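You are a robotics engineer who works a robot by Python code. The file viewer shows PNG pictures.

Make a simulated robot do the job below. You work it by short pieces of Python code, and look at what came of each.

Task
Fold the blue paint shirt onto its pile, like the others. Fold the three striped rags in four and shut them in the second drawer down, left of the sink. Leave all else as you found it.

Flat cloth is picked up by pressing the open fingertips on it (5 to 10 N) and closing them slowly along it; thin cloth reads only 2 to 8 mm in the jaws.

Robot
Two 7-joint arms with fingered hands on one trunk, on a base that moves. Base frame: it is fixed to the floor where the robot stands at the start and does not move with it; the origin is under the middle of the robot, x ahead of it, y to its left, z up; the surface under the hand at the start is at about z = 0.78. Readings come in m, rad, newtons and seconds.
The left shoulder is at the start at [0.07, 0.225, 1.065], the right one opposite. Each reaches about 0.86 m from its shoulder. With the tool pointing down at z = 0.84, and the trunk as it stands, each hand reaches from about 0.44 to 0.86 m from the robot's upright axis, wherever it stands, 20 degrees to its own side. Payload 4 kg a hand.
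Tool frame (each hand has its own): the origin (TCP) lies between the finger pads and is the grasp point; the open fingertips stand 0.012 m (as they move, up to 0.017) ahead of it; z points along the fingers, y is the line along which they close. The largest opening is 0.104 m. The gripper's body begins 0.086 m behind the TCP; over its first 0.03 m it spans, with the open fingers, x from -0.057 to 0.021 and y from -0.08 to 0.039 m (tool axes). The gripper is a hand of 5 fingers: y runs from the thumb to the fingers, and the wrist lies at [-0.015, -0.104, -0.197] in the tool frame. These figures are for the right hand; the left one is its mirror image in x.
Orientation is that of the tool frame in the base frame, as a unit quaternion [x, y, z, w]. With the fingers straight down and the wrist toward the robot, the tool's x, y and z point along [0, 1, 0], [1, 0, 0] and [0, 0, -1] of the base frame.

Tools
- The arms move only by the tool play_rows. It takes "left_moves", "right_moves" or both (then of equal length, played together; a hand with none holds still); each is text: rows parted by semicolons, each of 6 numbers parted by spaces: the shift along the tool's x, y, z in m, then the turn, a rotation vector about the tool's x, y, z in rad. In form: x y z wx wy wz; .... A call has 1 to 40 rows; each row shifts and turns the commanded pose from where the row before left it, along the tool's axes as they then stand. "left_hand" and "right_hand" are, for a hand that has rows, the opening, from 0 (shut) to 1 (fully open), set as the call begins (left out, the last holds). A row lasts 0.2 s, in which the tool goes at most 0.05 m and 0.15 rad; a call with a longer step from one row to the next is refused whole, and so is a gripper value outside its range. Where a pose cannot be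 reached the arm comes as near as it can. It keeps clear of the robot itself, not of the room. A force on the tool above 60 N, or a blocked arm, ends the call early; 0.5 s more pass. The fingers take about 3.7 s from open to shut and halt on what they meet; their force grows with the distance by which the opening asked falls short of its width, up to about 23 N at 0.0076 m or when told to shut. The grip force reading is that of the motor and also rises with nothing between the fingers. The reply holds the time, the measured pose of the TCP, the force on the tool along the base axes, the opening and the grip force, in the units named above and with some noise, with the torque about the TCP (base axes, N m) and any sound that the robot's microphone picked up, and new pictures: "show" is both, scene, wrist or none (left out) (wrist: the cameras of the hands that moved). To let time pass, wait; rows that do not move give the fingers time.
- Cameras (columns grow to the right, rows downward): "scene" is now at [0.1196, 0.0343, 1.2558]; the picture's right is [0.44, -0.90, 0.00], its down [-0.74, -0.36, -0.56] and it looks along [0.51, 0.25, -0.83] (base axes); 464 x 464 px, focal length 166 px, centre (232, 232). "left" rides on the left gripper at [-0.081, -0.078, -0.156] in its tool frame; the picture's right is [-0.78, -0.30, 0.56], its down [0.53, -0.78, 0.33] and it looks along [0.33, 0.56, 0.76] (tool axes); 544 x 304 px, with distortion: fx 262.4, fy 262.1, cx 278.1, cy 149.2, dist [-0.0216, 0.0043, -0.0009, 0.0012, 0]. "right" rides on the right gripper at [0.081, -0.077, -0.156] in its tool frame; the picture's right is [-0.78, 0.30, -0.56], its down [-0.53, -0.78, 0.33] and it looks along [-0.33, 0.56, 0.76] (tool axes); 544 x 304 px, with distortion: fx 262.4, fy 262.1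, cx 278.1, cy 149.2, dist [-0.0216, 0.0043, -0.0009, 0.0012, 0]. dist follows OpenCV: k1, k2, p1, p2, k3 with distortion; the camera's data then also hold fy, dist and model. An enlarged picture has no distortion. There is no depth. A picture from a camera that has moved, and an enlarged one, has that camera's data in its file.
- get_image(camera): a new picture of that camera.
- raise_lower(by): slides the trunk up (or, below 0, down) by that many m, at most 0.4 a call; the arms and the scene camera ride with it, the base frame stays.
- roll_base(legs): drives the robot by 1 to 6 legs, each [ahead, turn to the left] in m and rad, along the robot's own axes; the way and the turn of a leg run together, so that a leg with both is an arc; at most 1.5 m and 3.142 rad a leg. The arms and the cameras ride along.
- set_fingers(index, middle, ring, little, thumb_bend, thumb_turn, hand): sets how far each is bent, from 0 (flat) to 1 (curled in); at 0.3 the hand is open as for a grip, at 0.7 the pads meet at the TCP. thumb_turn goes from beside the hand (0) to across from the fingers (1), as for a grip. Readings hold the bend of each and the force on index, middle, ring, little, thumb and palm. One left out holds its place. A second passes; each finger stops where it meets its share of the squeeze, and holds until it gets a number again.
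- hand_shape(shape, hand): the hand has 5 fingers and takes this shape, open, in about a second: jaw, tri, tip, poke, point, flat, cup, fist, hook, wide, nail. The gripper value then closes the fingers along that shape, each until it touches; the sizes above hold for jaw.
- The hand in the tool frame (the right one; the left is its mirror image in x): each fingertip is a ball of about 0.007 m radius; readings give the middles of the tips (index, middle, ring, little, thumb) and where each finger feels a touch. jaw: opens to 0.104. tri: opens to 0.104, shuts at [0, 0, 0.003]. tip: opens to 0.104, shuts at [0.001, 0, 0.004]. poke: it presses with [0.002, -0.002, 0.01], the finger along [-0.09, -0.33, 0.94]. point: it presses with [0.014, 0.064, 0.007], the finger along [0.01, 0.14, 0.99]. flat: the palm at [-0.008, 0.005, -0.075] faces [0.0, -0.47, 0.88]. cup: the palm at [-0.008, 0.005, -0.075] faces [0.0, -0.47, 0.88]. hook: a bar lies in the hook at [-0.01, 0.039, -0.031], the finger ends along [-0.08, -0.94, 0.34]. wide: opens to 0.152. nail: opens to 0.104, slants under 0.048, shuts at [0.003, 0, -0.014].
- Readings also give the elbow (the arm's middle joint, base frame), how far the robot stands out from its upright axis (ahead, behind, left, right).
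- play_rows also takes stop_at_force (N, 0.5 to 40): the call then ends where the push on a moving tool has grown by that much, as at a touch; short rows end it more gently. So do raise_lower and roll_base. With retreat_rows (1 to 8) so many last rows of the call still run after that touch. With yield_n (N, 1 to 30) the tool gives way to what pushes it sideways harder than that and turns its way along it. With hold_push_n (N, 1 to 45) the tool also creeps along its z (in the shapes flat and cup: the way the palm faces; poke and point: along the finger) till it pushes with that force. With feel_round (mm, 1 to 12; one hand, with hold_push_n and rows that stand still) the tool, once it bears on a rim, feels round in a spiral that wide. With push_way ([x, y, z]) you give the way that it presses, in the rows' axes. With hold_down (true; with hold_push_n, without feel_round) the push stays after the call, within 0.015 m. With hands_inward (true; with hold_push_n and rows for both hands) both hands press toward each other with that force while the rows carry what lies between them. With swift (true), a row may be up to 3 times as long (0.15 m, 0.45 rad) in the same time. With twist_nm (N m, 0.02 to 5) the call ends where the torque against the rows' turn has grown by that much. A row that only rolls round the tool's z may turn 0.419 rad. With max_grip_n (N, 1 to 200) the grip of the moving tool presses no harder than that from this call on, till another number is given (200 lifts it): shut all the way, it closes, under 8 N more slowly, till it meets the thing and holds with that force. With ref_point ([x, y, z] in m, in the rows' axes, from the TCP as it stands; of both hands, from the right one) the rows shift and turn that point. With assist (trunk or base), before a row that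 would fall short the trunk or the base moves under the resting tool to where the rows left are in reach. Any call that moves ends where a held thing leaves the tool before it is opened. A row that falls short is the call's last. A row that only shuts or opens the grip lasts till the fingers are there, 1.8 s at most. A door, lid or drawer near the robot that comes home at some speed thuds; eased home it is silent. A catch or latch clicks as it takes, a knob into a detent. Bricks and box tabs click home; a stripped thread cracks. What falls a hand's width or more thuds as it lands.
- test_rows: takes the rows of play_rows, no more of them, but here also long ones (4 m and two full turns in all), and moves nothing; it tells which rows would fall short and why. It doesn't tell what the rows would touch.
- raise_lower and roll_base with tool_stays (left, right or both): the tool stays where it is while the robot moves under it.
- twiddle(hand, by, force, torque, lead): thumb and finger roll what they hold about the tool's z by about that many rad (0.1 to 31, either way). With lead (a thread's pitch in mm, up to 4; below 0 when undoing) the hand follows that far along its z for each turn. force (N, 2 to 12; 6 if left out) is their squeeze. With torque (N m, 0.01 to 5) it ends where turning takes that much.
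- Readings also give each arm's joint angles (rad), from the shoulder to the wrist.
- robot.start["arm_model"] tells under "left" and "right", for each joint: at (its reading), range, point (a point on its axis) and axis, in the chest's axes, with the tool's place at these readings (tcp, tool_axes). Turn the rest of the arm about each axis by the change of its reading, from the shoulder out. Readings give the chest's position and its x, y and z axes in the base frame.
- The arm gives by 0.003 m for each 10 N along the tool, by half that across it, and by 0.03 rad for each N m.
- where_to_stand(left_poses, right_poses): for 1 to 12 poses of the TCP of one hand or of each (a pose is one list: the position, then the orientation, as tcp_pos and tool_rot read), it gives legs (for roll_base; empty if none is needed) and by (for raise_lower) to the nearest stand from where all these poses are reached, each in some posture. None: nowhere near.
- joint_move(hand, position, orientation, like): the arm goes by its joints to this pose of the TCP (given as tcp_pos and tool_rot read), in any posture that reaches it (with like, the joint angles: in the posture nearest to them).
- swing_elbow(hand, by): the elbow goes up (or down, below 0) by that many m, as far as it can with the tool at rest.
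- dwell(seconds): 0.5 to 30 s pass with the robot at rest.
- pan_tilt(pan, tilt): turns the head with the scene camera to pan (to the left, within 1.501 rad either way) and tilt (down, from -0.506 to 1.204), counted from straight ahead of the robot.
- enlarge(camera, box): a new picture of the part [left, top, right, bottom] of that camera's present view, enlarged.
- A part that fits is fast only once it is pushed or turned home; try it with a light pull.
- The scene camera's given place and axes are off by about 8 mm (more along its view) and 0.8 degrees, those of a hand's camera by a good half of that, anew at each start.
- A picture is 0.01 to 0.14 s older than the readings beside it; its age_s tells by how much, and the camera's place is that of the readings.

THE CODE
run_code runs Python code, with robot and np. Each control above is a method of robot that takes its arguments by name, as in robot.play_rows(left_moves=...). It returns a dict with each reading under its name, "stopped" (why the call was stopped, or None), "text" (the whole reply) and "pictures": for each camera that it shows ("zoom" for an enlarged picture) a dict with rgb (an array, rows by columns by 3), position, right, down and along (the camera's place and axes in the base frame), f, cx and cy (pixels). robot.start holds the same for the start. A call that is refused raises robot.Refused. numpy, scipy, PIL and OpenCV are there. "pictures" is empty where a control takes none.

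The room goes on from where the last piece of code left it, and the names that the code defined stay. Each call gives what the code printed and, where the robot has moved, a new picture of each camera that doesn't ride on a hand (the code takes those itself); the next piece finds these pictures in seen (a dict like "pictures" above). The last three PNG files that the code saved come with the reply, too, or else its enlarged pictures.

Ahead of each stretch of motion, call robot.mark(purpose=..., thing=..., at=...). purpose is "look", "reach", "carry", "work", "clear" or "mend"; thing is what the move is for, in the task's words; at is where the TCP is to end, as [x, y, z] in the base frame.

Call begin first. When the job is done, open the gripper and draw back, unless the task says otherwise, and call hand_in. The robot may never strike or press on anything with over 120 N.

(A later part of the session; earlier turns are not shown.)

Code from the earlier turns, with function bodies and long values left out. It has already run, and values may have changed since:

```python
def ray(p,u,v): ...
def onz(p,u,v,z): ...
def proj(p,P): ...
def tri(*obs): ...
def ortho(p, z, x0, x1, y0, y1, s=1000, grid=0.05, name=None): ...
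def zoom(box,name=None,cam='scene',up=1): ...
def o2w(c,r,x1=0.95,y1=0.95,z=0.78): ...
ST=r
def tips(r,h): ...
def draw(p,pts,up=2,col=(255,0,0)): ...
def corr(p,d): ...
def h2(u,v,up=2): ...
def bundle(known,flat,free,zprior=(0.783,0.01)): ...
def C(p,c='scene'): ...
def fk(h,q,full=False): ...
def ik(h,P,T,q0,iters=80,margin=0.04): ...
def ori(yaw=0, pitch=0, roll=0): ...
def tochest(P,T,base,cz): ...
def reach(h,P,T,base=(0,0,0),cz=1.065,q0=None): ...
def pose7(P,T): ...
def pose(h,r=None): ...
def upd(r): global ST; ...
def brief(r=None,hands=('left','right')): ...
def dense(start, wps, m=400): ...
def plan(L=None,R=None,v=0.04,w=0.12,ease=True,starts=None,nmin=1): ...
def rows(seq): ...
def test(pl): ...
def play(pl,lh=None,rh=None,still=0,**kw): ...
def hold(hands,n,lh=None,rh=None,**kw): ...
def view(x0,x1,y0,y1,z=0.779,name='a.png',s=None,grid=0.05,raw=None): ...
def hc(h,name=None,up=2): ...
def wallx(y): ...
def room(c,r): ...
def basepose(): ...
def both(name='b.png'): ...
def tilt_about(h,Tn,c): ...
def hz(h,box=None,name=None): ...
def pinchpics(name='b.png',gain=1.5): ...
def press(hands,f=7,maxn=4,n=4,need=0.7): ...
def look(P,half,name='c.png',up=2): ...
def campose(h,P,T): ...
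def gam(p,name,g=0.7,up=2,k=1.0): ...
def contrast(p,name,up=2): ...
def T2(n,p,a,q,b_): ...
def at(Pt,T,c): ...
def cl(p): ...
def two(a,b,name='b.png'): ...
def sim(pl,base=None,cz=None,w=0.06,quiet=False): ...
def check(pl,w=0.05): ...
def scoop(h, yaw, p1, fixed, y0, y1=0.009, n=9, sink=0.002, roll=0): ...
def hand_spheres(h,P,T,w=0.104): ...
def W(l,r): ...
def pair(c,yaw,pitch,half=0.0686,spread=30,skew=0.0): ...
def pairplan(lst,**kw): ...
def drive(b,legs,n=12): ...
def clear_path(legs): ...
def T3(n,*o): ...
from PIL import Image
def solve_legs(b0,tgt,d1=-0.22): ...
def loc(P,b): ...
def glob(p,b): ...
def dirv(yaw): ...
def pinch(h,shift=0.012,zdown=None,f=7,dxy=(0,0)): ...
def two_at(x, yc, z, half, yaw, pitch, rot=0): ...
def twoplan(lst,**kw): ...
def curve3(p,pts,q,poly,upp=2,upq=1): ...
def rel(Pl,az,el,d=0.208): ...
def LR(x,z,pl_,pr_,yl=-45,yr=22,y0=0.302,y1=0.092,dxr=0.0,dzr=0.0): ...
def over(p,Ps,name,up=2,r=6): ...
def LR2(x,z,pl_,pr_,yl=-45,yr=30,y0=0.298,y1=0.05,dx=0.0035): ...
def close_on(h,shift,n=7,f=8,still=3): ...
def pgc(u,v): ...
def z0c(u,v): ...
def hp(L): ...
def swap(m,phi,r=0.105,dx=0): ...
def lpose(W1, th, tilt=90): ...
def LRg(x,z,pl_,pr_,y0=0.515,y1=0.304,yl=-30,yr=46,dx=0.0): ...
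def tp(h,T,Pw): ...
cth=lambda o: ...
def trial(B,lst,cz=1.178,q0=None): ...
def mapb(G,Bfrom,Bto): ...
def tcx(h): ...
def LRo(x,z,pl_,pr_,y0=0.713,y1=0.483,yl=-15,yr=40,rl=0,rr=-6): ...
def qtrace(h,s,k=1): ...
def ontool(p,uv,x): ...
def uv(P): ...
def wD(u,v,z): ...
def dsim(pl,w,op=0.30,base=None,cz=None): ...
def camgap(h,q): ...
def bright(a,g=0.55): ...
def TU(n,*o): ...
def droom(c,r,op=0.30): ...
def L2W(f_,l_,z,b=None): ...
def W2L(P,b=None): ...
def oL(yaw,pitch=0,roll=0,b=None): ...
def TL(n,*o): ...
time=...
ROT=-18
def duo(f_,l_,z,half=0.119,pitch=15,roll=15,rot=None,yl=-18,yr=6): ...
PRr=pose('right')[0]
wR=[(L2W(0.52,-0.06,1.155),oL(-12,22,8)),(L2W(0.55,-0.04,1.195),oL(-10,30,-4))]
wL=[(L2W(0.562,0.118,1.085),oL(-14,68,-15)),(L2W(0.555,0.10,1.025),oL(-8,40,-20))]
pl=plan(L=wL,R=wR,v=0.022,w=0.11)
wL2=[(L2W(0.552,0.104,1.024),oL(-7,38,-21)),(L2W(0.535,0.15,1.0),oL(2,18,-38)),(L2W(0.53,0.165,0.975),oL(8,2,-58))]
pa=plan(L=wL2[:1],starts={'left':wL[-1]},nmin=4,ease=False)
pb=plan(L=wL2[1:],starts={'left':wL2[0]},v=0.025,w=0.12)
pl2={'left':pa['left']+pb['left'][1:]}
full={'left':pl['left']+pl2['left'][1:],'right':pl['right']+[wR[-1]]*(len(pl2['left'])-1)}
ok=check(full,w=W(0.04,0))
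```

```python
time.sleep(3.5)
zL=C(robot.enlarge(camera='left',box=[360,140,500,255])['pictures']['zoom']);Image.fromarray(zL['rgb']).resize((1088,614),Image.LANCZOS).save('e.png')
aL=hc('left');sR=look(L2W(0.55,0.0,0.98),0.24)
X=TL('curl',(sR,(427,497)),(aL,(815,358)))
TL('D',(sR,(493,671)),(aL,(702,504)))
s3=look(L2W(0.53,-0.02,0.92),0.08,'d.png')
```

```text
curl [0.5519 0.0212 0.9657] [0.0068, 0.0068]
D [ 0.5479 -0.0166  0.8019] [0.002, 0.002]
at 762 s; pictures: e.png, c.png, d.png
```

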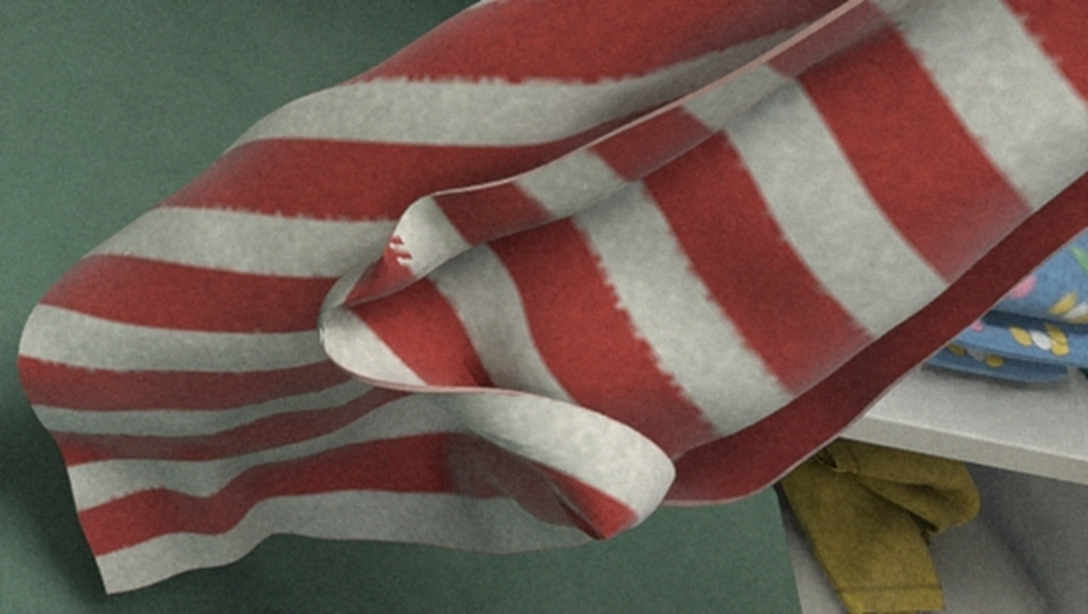

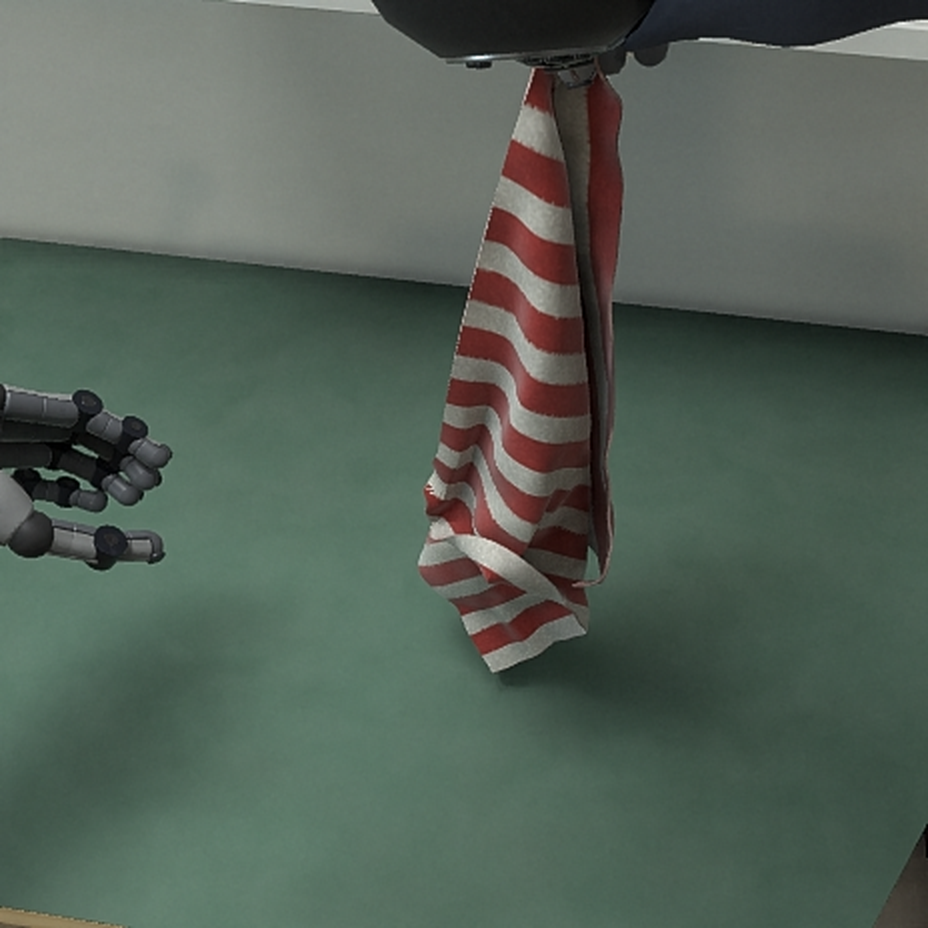

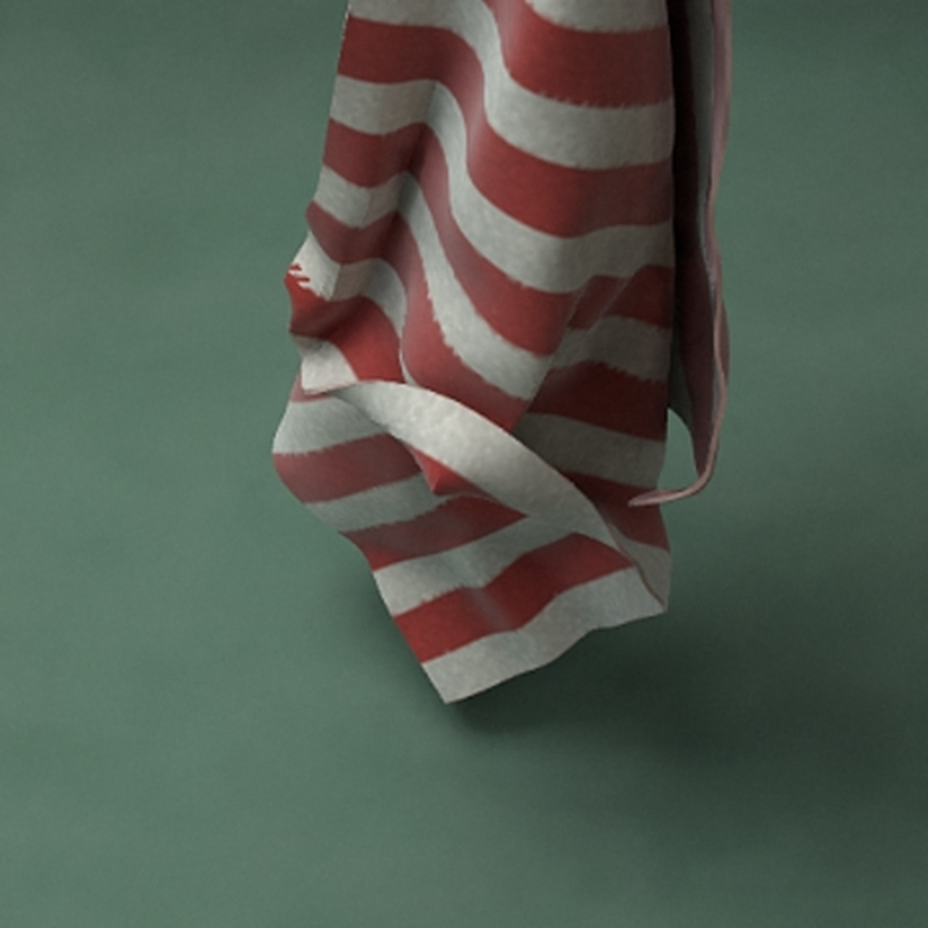

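```python
Pc=TL('corner white',(s3,(303,380)),(zL,(324,335)))
TL('r2/w1 near edge',(s3,(297,338)),(zL,(345,303)))
TL('jag',(s3,(297,272)),(zL,(398,243)))
TL('r4/w5',(s3,(318,200)),(zL,(515,182)))
TL('r6/w7',(s3,(330,120)),(zL,(680,106)))
TL('w1/r2 at white edge',(s3,(358,380)),(zL,(425,385)))
TL('r2/w3 at white edge',(s3,(403,378)),(zL,(492,386)))
TL('white edge far',(s3,(590,510)),(zL,(674,468)))
TL('back lobe',(s3,(273,455)),(zL,(20,357)))
TL('D',(s3,(448,703)),(zL,(107,593)))
TL('B',(s3,(632,503)),(zL,(668,502)))
print(W2L(pose('right')[0]),np.linalg.norm(Pc-pose('right')[0]))
```

```text
corner white [0.5478 0.0182 0.9444] [0.0093, 0.0093]
r2/w1 near edge [0.5501 0.0197 0.9546] [0.0082, 0.0082]
jag [0.553  0.0196 0.9724] [0.0076, 0.0076]
r4/w5 [0.5505 0.0146 0.9965] [0.0071, 0.0071]
r6/w7 [0.5442 0.0117 1.0257] [0.0073, 0.0073]
w1/r2 at white edge [0.5358 0.0056 0.9528] [0.006, 0.006]
r2/w3 at white edge [ 0.532  -0.0046  0.9582] [0.0064, 0.0064]
white edge far [ 0.5101 -0.0475  0.9498] [0.0139, 0.0139]
back lobe [0.5898 0.029  0.8659] [0.008, 0.008]
D [ 0.5499 -0.0191  0.8073] [0.0082, 0.0082]
B [ 0.5115 -0.0568  0.9425] [0.0088, 0.0088]
[ 0.5495 -0.0398  1.1949] 0.25711492648790807
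at 762 s; pictures: none, as the robot has not moved
```

```python
zL=hz('left',[360,140,500,255])
Pc=TL('corner white',(s3,(303,380)),(zL,(324,335)))
TL('r2/w1 near edge',(s3,(297,338)),(zL,(345,303)))
Pj=TL('jag',(s3,(297,272)),(zL,(398,243)))
TL('r4/w5',(s3,(318,200)),(zL,(515,182)))
TL('r6/w7',(s3,(330,120)),(zL,(680,106)))
TL('w1/r2 at white edge',(s3,(358,380)),(zL,(425,385)))
TL('r2/w3 at white edge',(s3,(403,378)),(zL,(492,386)))
TL('back lobe',(s3,(273,455)),(zL,(20,357)))
TL('D',(s3,(448,703)),(zL,(107,593)))
print(W2L(pose('right')[0]),np.linalg.norm(Pc-pose('right')[0]))
```

```text
corner white [0.5482 0.0195 0.9338] [0.0025, 0.0025]
r2/w1 near edge [0.5506 0.0209 0.9441] [0.0013, 0.0013]
jag [0.5536 0.0206 0.9618] [0.0005, 0.0005]
r4/w5 [0.5514 0.0153 0.9857] [0.0001, 0.0001]
r6/w7 [0.5453 0.0119 1.0148] [0.0, 0.0]
w1/r2 at white edge [0.5362 0.007  0.9422] [0.0009, 0.0009]
r2/w3 at white edge [ 0.5328 -0.0035  0.9473] [0.0005, 0.0005]
back lobe [0.5898 0.0308 0.8556] [0.0011, 0.0011]
D [ 0.5504 -0.0171  0.7957] [0.0015, 0.0015]
[ 0.5495 -0.0398  1.1949] 0.26772310212676015
at 762 s; pictures: 1405_zoom.png
```

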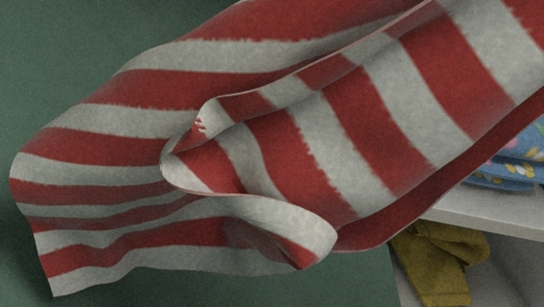

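```python
TC=oL(-22,0,-65);G=L2W(0.541,0.007,0.955)-0.006*TC[:,1]-0.002*TC[:,2]
wL=[(G-0.075*TC[:,2]+[0,0,-0.004],oL(-14,0,-63)),(G-0.035*TC[:,2],TC),(G,TC)]
pl=plan(L=wL,v=0.018,w=0.11)
ok=check(pl,w=W(0.026,0));qtrace('left',pl['left'],3)
if ok:
    robot.mark(purpose="mend",thing="the red striped rag",at=list(map(float,G)))
    play(pl,lh=0.25);brief(hands=('left',))
    zL=hz('left',[220,130,390,280]);Image.fromarray(bright(zL['rgb'],0.7)).resize((1088,614),Image.LANCZOS).save('e.png')
    s3=look(L2W(0.54,0.0,0.94),0.08,'d.png')
```

```text
left err 0.0001 at 11/11 {'wall': (0.375, 8, 7), 'shelf': (0.185, 7, 6), 'tips': (0.135, 11, 2), 'table': (0.138, 11, 14)} q end [ 0.5   0.32 -0.35  1.64  1.4  -1.14  0.42]
hands apart 0.160 at row 6 (12,12)
11 rows: ['every row is in reach']
0 [0.503 0.367 0.976] 0.0 [ 0.17  0.57 -0.04  2.06  1.06 -1.02  0.83]
3 [0.535 0.336 0.982] 0.0 [ 0.35  0.52 -0.15  1.89  1.19 -1.06  0.71]
6 [0.554 0.287 0.984] 0.0 [ 0.5   0.43 -0.26  1.69  1.37 -1.14  0.52]
9 [0.547 0.237 0.965] 0.0 [ 0.52  0.35 -0.33  1.62  1.44 -1.17  0.41]
11 [0.544 0.218 0.956] 0.0 [ 0.5   0.32 -0.35  1.64  1.4  -1.14  0.42]
t 764.4 stopped: None | base [0.0261, 0.0859, 0.226] chest [0.024, 0.0864, 1.1851]
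  left [0.5433 0.2173 0.956 ] z [-0.14 -0.9  -0.42] y [ 0.99 -0.16  0.  ] F [1.2, 1.4, 0.2] w 0.0259 g 0.1 ff [0.0, 0.0, 0.1, 0.0, 0.1, 0.0] q [ 0.49  0.32 -0.35  1.64  1.41 -1.14  0.41] elb [0.18, 0.454, 0.916]
  >> ["left joints allow a turn about the tool's z of: [1.745, -2.618]", 'stops so far: 2, the hardest at 81 N']
at 765 s; pictures: scene, e.png, d.png
```

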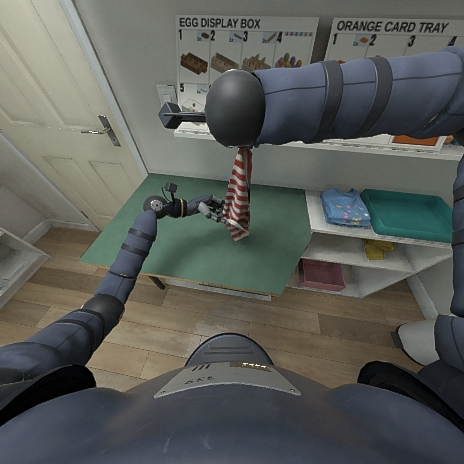

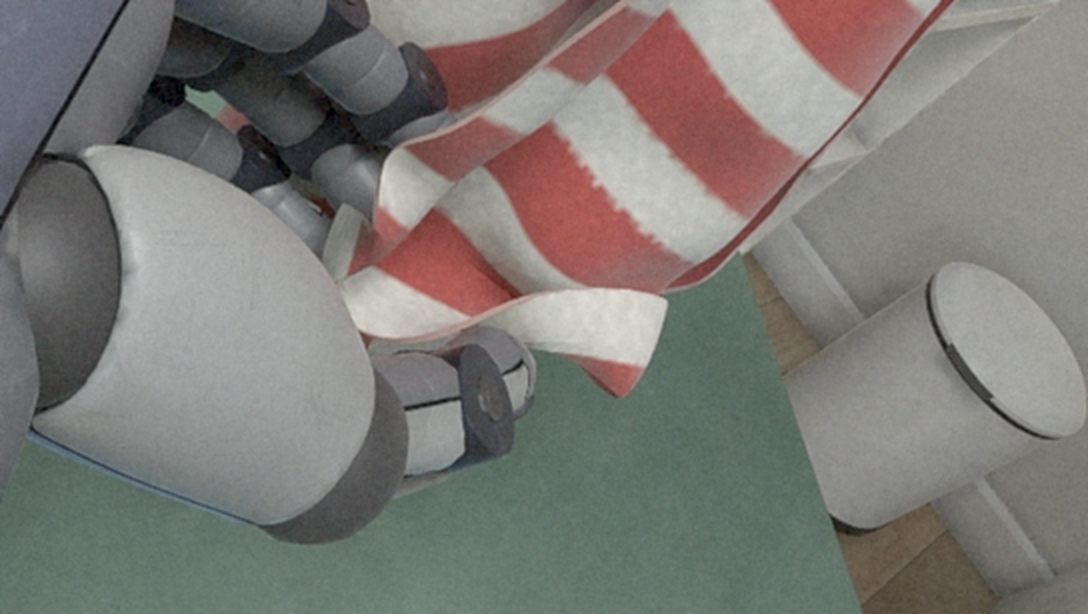

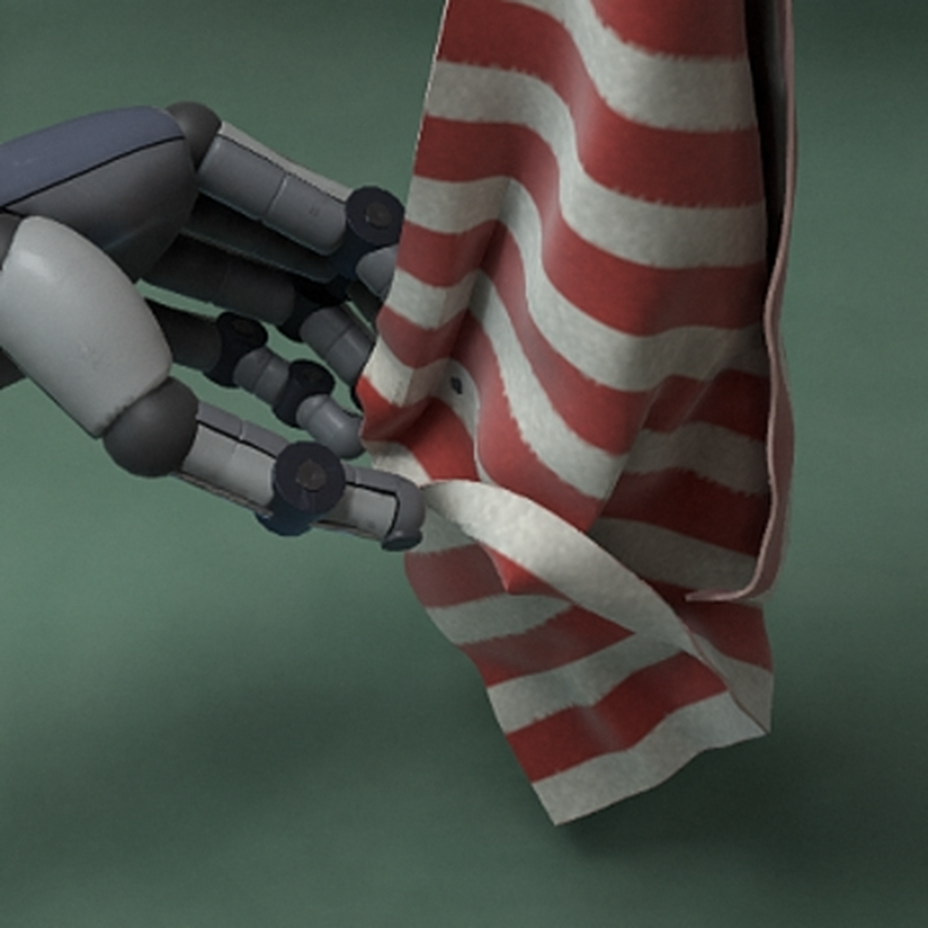

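```python
hold(['left'],7,lh=0);brief(hands=('left',));print(ST['left_fingertips'])
zL=hz('left',[220,130,390,280]);Image.fromarray(bright(zL['rgb'],0.7)).resize((1088,614),Image.LANCZOS).save('e.png')
s3=look(L2W(0.54,0.0,0.94),0.08,'d.png')
print(np.linalg.norm(pose('left')[0]-pose('right')[0]))
```

```text
t 768.6 stopped: None | base [0.0261, 0.0859, 0.226] chest [0.024, 0.0864, 1.1851]
  left [0.5434 0.2176 0.9562] z [-0.14 -0.9  -0.42] y [ 0.99 -0.16  0.  ] F [1.3, 1.4, 0.5] w 0.0 g 15.8 ff [0.0, 0.0, 0.0, 0.0, 0.0, 0.0] q [ 0.49  0.32 -0.35  1.64  1.41 -1.14  0.41] elb [0.18, 0.454, 0.916]
  >> ["left joints allow a turn about the tool's z of: [1.745, -2.618]", 'stops so far: 2, the hardest at 81 N']
[[-0.004, 0.004, 0.0043], [0.0117, 0.0017, 0.0049], [0.0284, -0.0002, 0.0008], [0.042, 0.0015, -0.0115], [0.0015, -0.007, 0.0037]]
0.2442937575952362
at 769 s; pictures: scene, e.png, d.png
```

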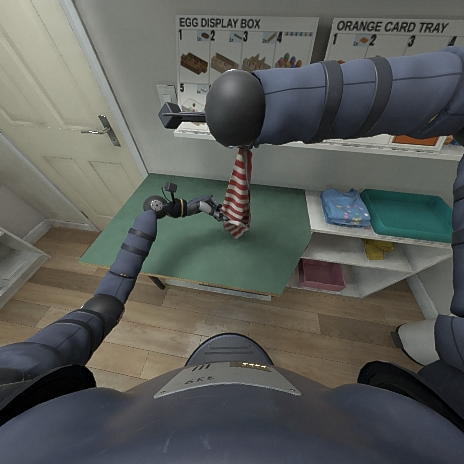

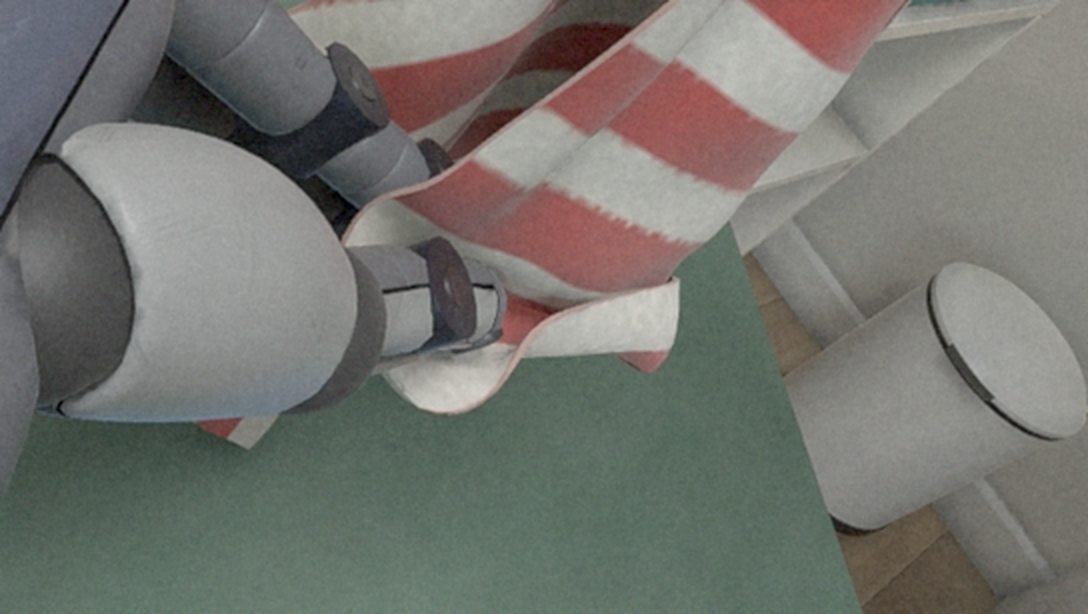

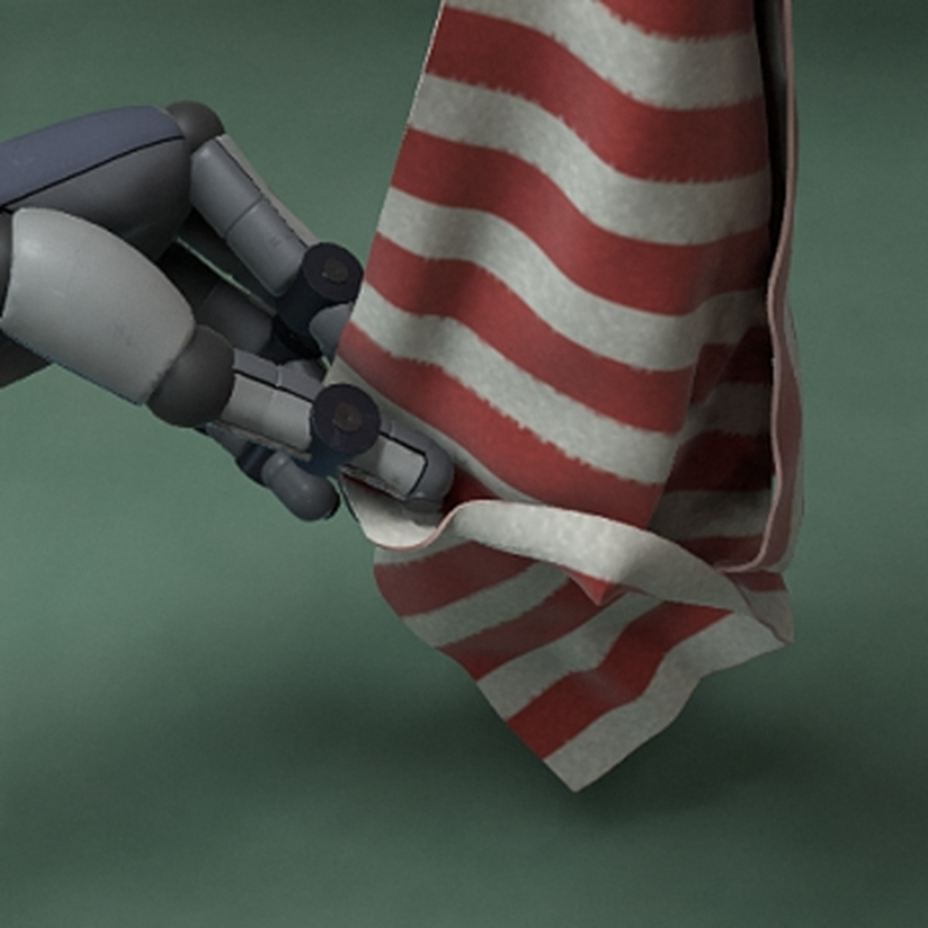

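```python
eL,eR=duo(0.52,0.03,1.10,half=0.1195,pitch=12,roll=18,yl=-4,yr=4)
wL=[(L2W(0.55,0.075,0.995),oL(-22,3,-50)),(L2W(0.556,0.125,1.055),oL(-22,8,-31)),eL]
wR=[(L2W(0.525,-0.058,1.172),oL(-11,24,4)),(L2W(0.50,-0.075,1.135),oL(-13,17,12)),eR]
pl=plan(L=wL,R=wR,v=0.02,w=0.10)
print(np.round([np.linalg.norm(a[0]-b[0]) for a,b in zip(pl['left'],pl['right'])],3))
ok=check(pl,w=0.0);qtrace('left',pl['left'],4);qtrace('right',pl['right'],4)
if ok and max(np.linalg.norm(a[0]-b[0]) for a,b in zip(pl['left'],pl['right']))<0.246:
    robot.mark(purpose="mend",thing="the red striped rag",at=list(map(float,eL[0])))
    play(pl);brief();time.sleep(3.5)
    aL,aR=both('b.png');sR=look(L2W(0.52,0.03,0.96),0.22,'c.png')
```

```text
[0.244 0.241 0.235 0.229 0.225 0.221 0.22  0.219 0.221 0.224 0.229 0.236
 0.239]
left err 0.0002 at 12/12 {'wall': (0.38, 4, 7), 'shelf': (0.179, 7, 7), 'tips': (0.136, 0, 2), 'table': (0.138, 0, 14)} q end [ 0.92  0.64 -0.41  1.94  1.11 -1.48  0.49]
right err 0.0002 at 12/12 {'wall': (0.4, 0, 4), 'shelf': (0.192, 0, 4), 'tips': (0.303, 12, 1), 'table': (0.338, 12, 5)} q end [ 1.81  0.74 -1.54  2.34  0.93 -1.55  1.93]
hands apart 0.138 at row 11 (12,12)
12 rows: ['every row is in reach']
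0 [0.543 0.218 0.956] 0.0 [ 0.49  0.32 -0.35  1.64  1.41 -1.14  0.41]
4 [0.543 0.276 0.989] 0.0 [ 0.6   0.46 -0.34  1.71  1.35 -1.24  0.43]
8 [0.539 0.327 1.045] 0.0 [ 0.75  0.58 -0.35  1.84  1.24 -1.36  0.46]
12 [0.534 0.352 1.1  ] 0.0 [ 0.92  0.64 -0.41  1.94  1.11 -1.48  0.49]
0 [0.568 0.171 1.195] 0.0 [ 2.05  0.35 -1.63  1.98  0.88 -1.77  1.68]
4 [0.551 0.151 1.176] 0.0 [ 2.    0.47 -1.58  2.1   0.93 -1.72  1.74]
8 [0.531 0.129 1.142] 0.0 [ 1.92  0.61 -1.54  2.23  0.96 -1.65  1.83]
12 [0.514 0.114 1.1  ] 0.0 [ 1.81  0.74 -1.54  2.34  0.93 -1.55  1.93]
t 772.5 stopped: None | base [0.0261, 0.0859, 0.226] chest [0.024, 0.0865, 1.1852]
  left [0.5349 0.3514 1.1003] z [ 0.14 -0.34 -0.93] y [ 0.97 -0.16  0.2 ] F [1.0, -1.2, -1.6] w 0.0 g 15.5 ff [0.1, 0.1, 0.1, 0.0, 0.0, 0.0] q [ 0.93  0.64 -0.41  1.94  1.12 -1.48  0.49] elb [0.219, 0.559, 1.039]
  right [0.5131 0.1138 1.0999] z [ 0.21  0.3  -0.93] y [ 0.98 -0.02  0.21] F [0.9, -1.1, 0.4] w 0.0 g 22.6 ff [0.0, 0.1, 0.0, 0.0, 0.0, 0.1] q [ 1.81  0.73 -1.53  2.34  0.93 -1.56  1.93] elb [0.434, -0.261, 1.247]
  >> ["left joints allow a turn about the tool's z of: [3.142, -3.142]", "right joints allow a turn about the tool's z of: [1.222, -4.538]", 'stops so far: 2, the hardest at 81 N']
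at 775 s; pictures: scene, b.png, c.png
```

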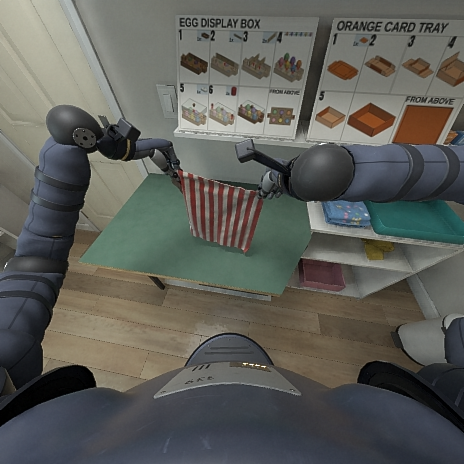

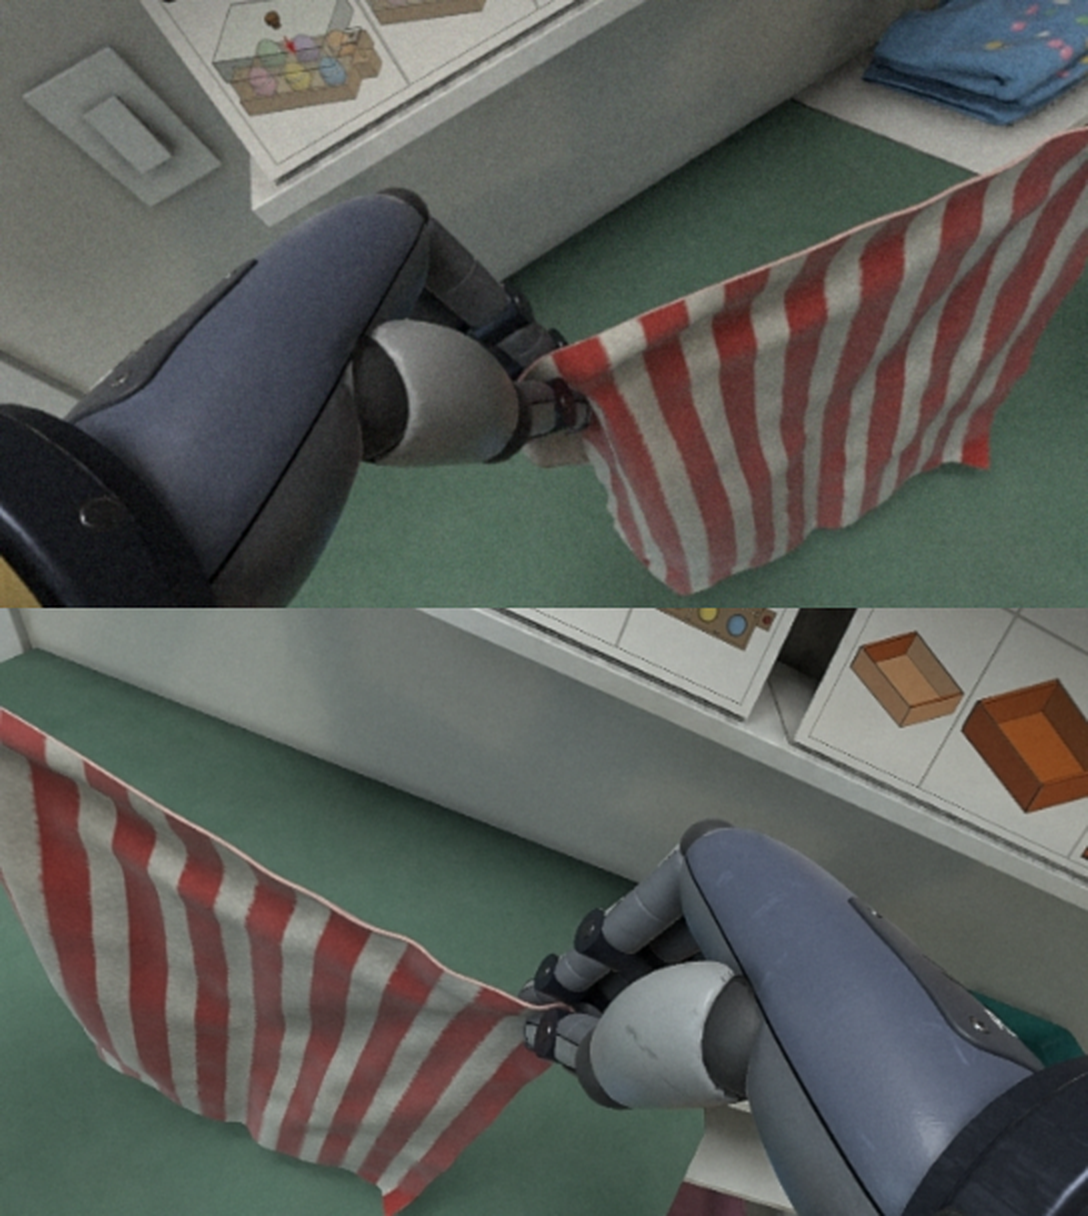

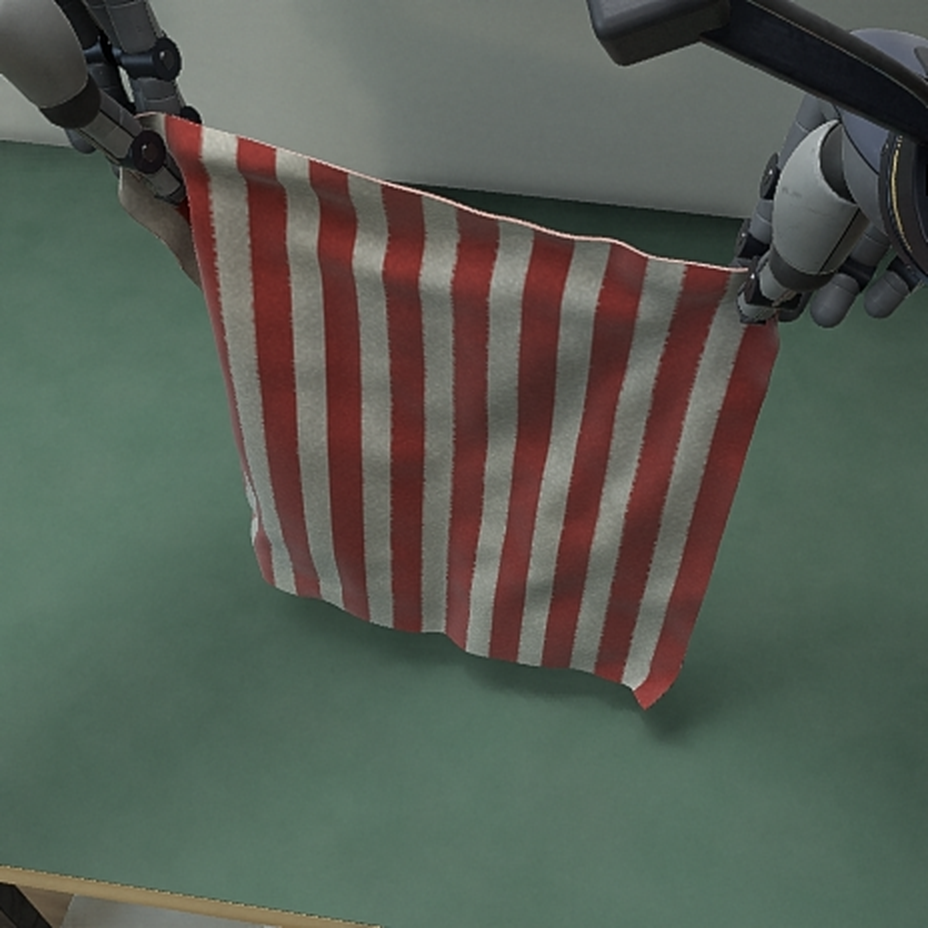

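```python
TL('B',(sR,(646,709)),(aL,(989,467)),(aR,(390,607)))
TL('r17 bottom',(sR,(309,596)),(aL,(722,582)))
TL('w18/r19 bottom',(sR,(274,585)),(aL,(692,594)))
TL('mid bottom',(sR,(467,652)),(aL,(842,527)),(aR,(257,537)))
TL('left lowest',(sR,(251,540)),(aR,(98,443)))
TL('top edge r17',(sR,(167,115)),(aL,(553,353)))
TL('top edge mid',(sR,(458,207)),(aL,(860,233)))
s3=look(L2W(0.56,0.14,0.96),0.15,'d.png')
print(W2L(pose('left')[0]),W2L(pose('right')[0]))
```

```text
B [ 0.4729 -0.0634  0.8165] [0.0021, 0.0014, 0.0009]
r17 bottom [0.5418 0.1271 0.8267] [0.0018, 0.0018]
w18/r19 bottom [0.5504 0.1483 0.8257] [0.0019, 0.0019]
mid bottom [0.5125 0.0368 0.8126] [0.0014, 0.0025, 0.0012]
left lowest [0.544  0.1474 0.8674] [0.008, 0.008]
top edge r17 [0.5522 0.1392 1.1244] [0.0, 0.0]
top edge mid [0.5255 0.0294 1.1004] [0.0021, 0.0021]
[0.5574 0.143  1.1003] [ 0.4827 -0.0835  1.0999]
at 775 s; pictures: d.png
```

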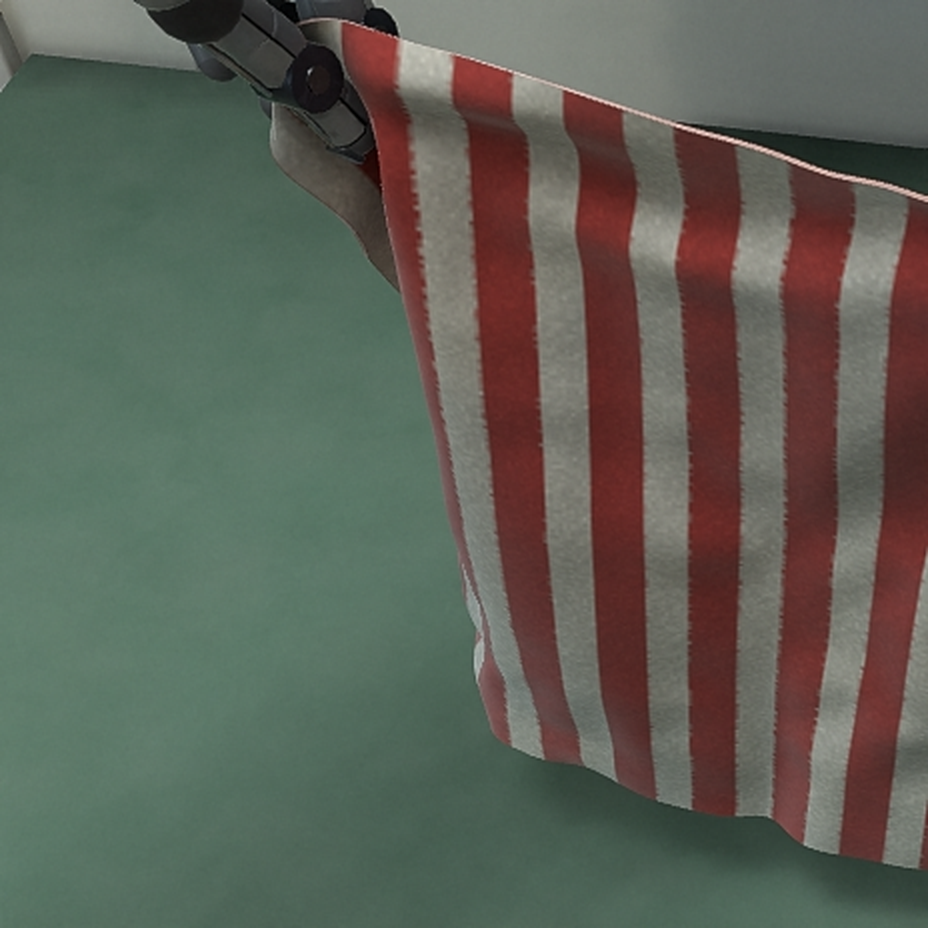

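```python
def duo(f_,l_,z,half=0.1225,pitch=15,rl=10,rr=16,rot=None,yl=2,yr=4,pr=None,dzl=0,dsl=0):
    rot=ROT if rot is None else rot;e=np.array([np.cos(np.radians(rot)),np.sin(np.radians(rot))]);n=np.array([-e[1],e[0]])*half
    return (L2W(f_+n[0]+dsl*e[0],l_+n[1]+dsl*e[1],z+dzl),oL(rot+yl,pitch,rl)),(L2W(f_-n[0],l_-n[1],z),oL(rot+yr,pitch if pr is None else pr,rr))
eL,eR=duo(0.51,0.033,1.09,pitch=24,pr=12)
pl=plan(L=[eL],R=[eR],v=0.02,w=0.10)
print(np.round([np.linalg.norm(a[0]-b[0]) for a,b in zip(pl['left'],pl['right'])],3))
ok=check(pl,w=0.0);qtrace('left',pl['left'],4);qtrace('right',pl['right'],4)
if ok:
    robot.mark(purpose="mend",thing="the red striped rag",at=list(map(float,eL[0])))
    play(pl);brief();time.sleep(3.5)
    aL,aR=both('b.png');sR=look(L2W(0.52,0.03,0.96),0.22,'c.png')
```

```text
[0.239 0.239 0.24  0.241 0.242 0.243 0.244 0.245 0.245]
left err 0.0001 at 6/8 {'wall': (0.397, 0, 5), 'shelf': (0.189, 0, 5), 'tips': (0.294, 8, 3), 'table': (0.238, 0, 13)} q end [ 0.95  0.66 -0.69  2.26  0.47 -1.62  0.67]
right err 0.0001 at 6/8 {'wall': (0.446, 0, 4), 'shelf': (0.238, 0, 4), 'tips': (0.294, 8, 1), 'table': (0.33, 8, 5)} q end [ 1.8   0.72 -1.55  2.37  0.92 -1.6   1.95]
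hands apart 0.058 at row 8 (12,12)
8 rows: ['every row is in reach']
0 [0.535 0.351 1.1  ] 0.0 [ 0.93  0.64 -0.41  1.93  1.12 -1.48  0.49]
4 [0.529 0.354 1.095] 0.0 [ 0.94  0.67 -0.53  2.13  0.81 -1.52  0.6 ]
8 [0.524 0.356 1.09 ] 0.0 [ 0.95  0.66 -0.69  2.26  0.47 -1.62  0.67]
0 [0.513 0.114 1.1  ] 0.0 [ 1.81  0.73 -1.53  2.34  0.93 -1.56  1.93]
4 [0.508 0.113 1.095] 0.0 [ 1.81  0.72 -1.54  2.35  0.92 -1.58  1.94]
8 [0.503 0.111 1.09 ] 0.0 [ 1.8   0.72 -1.55  2.37  0.92 -1.6   1.95]
t 777.1 stopped: None | base [0.0261, 0.0859, 0.226] chest [0.024, 0.0863, 1.1852]
  left [0.5245 0.3553 1.0901] z [ 0.41  0.16 -0.9 ] y [ 0.91 -0.05  0.41] F [1.6, 0.1, 0.6] w 0.0 g 15.8 ff [0.0, 0.0, 0.1, 0.1, 0.0, 0.0] q [ 0.95  0.66 -0.69  2.26  0.47 -1.61  0.66] elb [0.22, 0.559, 1.041]
  right [0.5034 0.111  1.0904] z [ 0.21  0.27 -0.94] y [ 0.98 -0.02  0.21] F [0.4, -1.2, 0.4] w 0.0 g 22.5 ff [0.0, 0.0, 0.0, 0.0, 0.0, 0.0] q [ 1.8   0.72 -1.55  2.37  0.92 -1.6   1.95] elb [0.436, -0.257, 1.245]
  >> ["left joints allow a turn about the tool's z of: [4.014, -0.524]", "right joints allow a turn about the tool's z of: [1.222, -4.538]", 'stops so far: 2, the hardest at 81 N']
at 778 s; pictures: scene, b.png, c.png
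```

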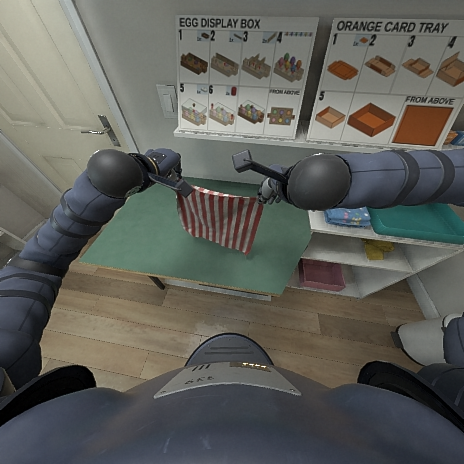

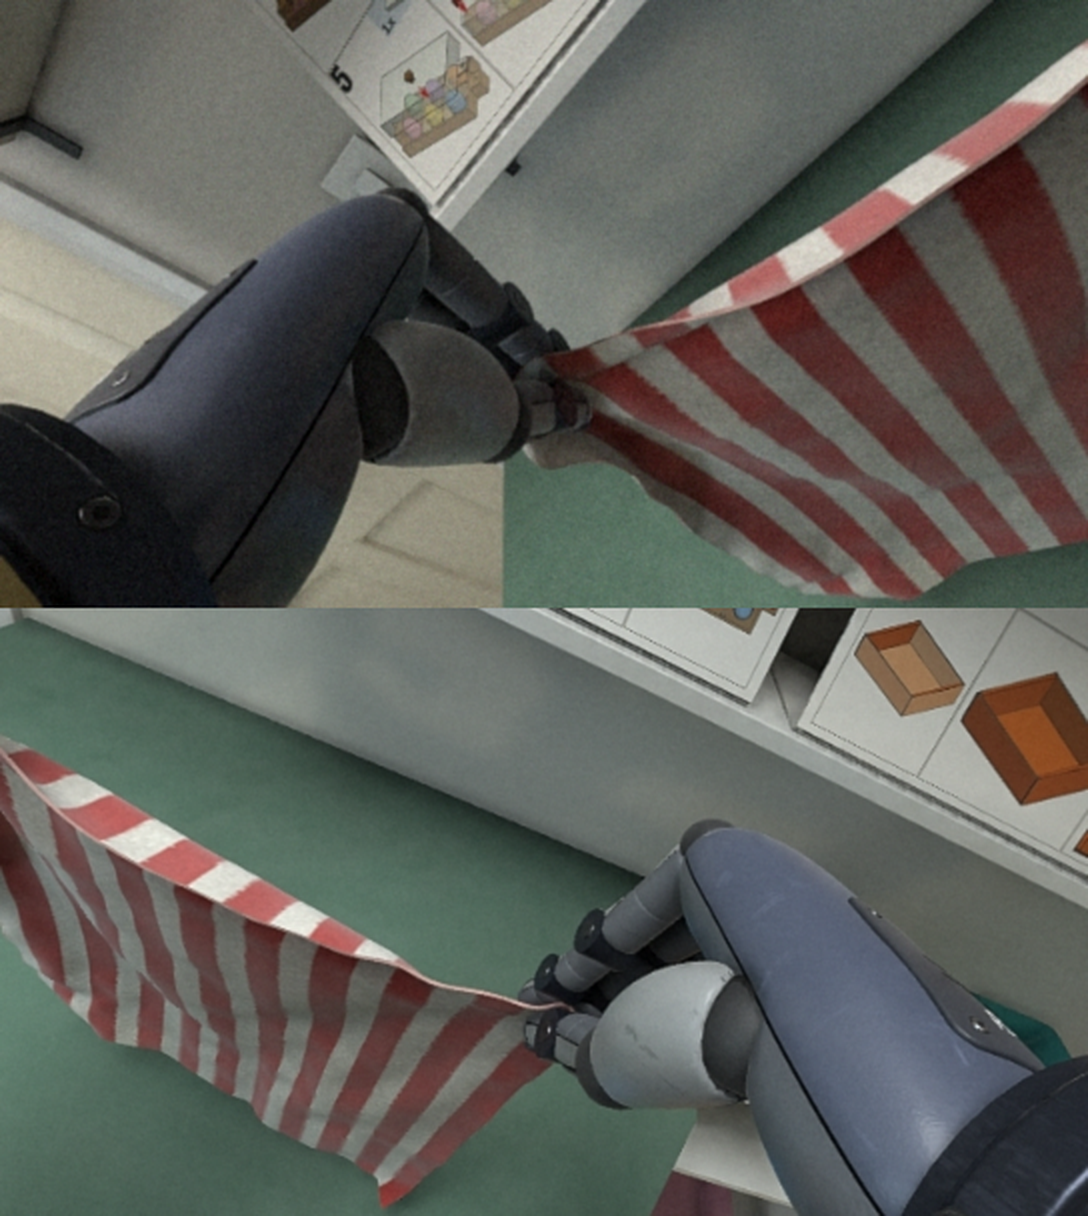

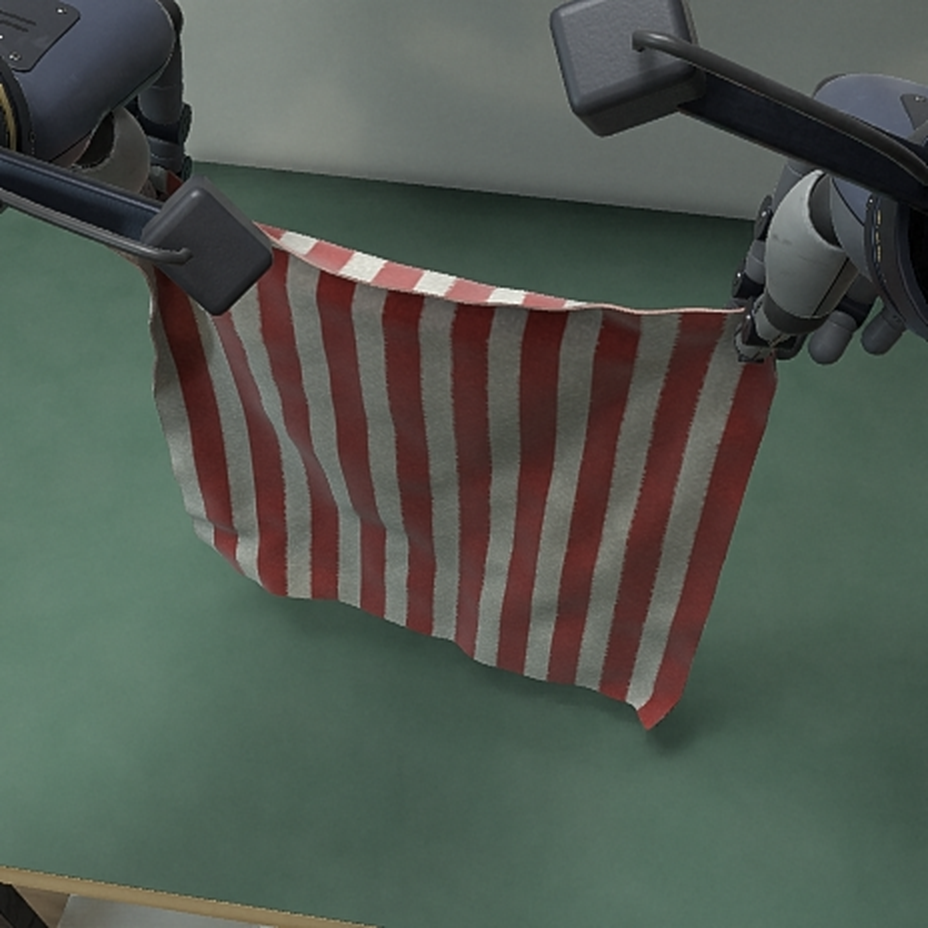

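```python
eS=np.array([np.cos(np.radians(ROT)),np.sin(np.radians(ROT))]);c0=np.array([0.51,0.033])
def S(s,z,**kw): c=c0+s*eS;return duo(c[0],c[1],z,**kw)
lst=[S(0.002,1.068,pitch=22,pr=12),S(0.03,1.045,pitch=20,pr=12),S(0.09,0.995,pitch=18,pr=12),S(0.15,0.94,pitch=16,pr=12),S(0.19,0.895,pitch=16,pr=14)]
pl=twoplan(lst,v=0.022,w=0.1)
ok=check(pl,w=0.0);qtrace('left',pl['left'],5);qtrace('right',pl['right'],5)
if ok:
    robot.mark(purpose="work",thing="the red striped rag",at=list(map(float,lst[-1][1][0])))
    play(pl);brief()
    aL,aR=both('b.png');sR=look(L2W(0.60,0.0,0.80),0.22,'c.png')
```

```text
left err 0.0002 at 1/14 {'wall': (0.235, 14, 5), 'shelf': (0.095, 12, 7), 'tips': (0.099, 14, 3), 'table': (0.138, 14, 8)} q end [ 0.94  0.3  -0.91  1.31  0.28 -1.02  0.53]
right err 0.0003 at 14/14 {'wall': (0.269, 14, 4), 'shelf': (0.123, 12, 6), 'tips': (0.099, 14, 1), 'table': (0.136, 14, 5)} q end [ 1.42  0.7  -1.78  1.72  0.42 -0.97  1.82]
hands apart 0.049 at row 14 (12,12)
14 rows: ['every row is in reach']
0 [0.524 0.355 1.09 ] 0.0 [ 0.95  0.66 -0.69  2.26  0.47 -1.61  0.66]
5 [0.584 0.35  1.02 ] 0.0 [ 0.91  0.57 -0.79  2.    0.39 -1.45  0.61]
10 [0.666 0.343 0.947] 0.0 [ 0.93  0.41 -0.87  1.6   0.32 -1.21  0.55]
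14 [0.713 0.339 0.895] 0.0 [ 0.94  0.3  -0.91  1.31  0.28 -1.02  0.53]
0 [0.503 0.111 1.09 ] 0.0 [ 1.8   0.72 -1.55  2.37  0.92 -1.6   1.95]
5 [0.563 0.106 1.02 ] 0.0 [ 1.65  0.77 -1.68  2.22  0.69 -1.4   1.89]
10 [0.645 0.099 0.947] 0.0 [ 1.52  0.75 -1.75  1.93  0.55 -1.13  1.81]
14 [0.692 0.095 0.895] 0.0 [ 1.42  0.7  -1.78  1.72  0.42 -0.97  1.82]
t 781.5 stopped: None | base [0.0261, 0.0859, 0.226] chest [0.0238, 0.0864, 1.1858]
  left [0.7135 0.3394 0.8948] z [ 0.29  0.15 -0.95] y [ 0.96 -0.05  0.28] F [-1.8, -1.6, 2.0] w 0.0 g 15.9 ff [0.1, 0.1, 0.0, 0.0, 0.0, 0.0] q [ 0.92  0.29 -0.89  1.31  0.26 -1.01  0.52] elb [0.28, 0.459, 1.003]
  right [0.6911 0.0956 0.8941] z [ 0.23  0.28 -0.93] y [ 0.97 -0.01  0.24] F [0.6, -0.3, 1.6] w 0.0 g 22.6 ff [0.0, 0.1, 0.1, 0.0, 0.1, 0.0] q [ 1.41  0.7  -1.78  1.72  0.43 -0.96  1.82] elb [0.442, -0.251, 1.14]
  >> ["left joints allow a turn about the tool's z of: [1.571, -1.571]", "right joints allow a turn about the tool's z of: [2.269, -6.283]", 'stops so far: 2, the hardest at 81 N']
at 781 s; pictures: scene, b.png, c.png
```

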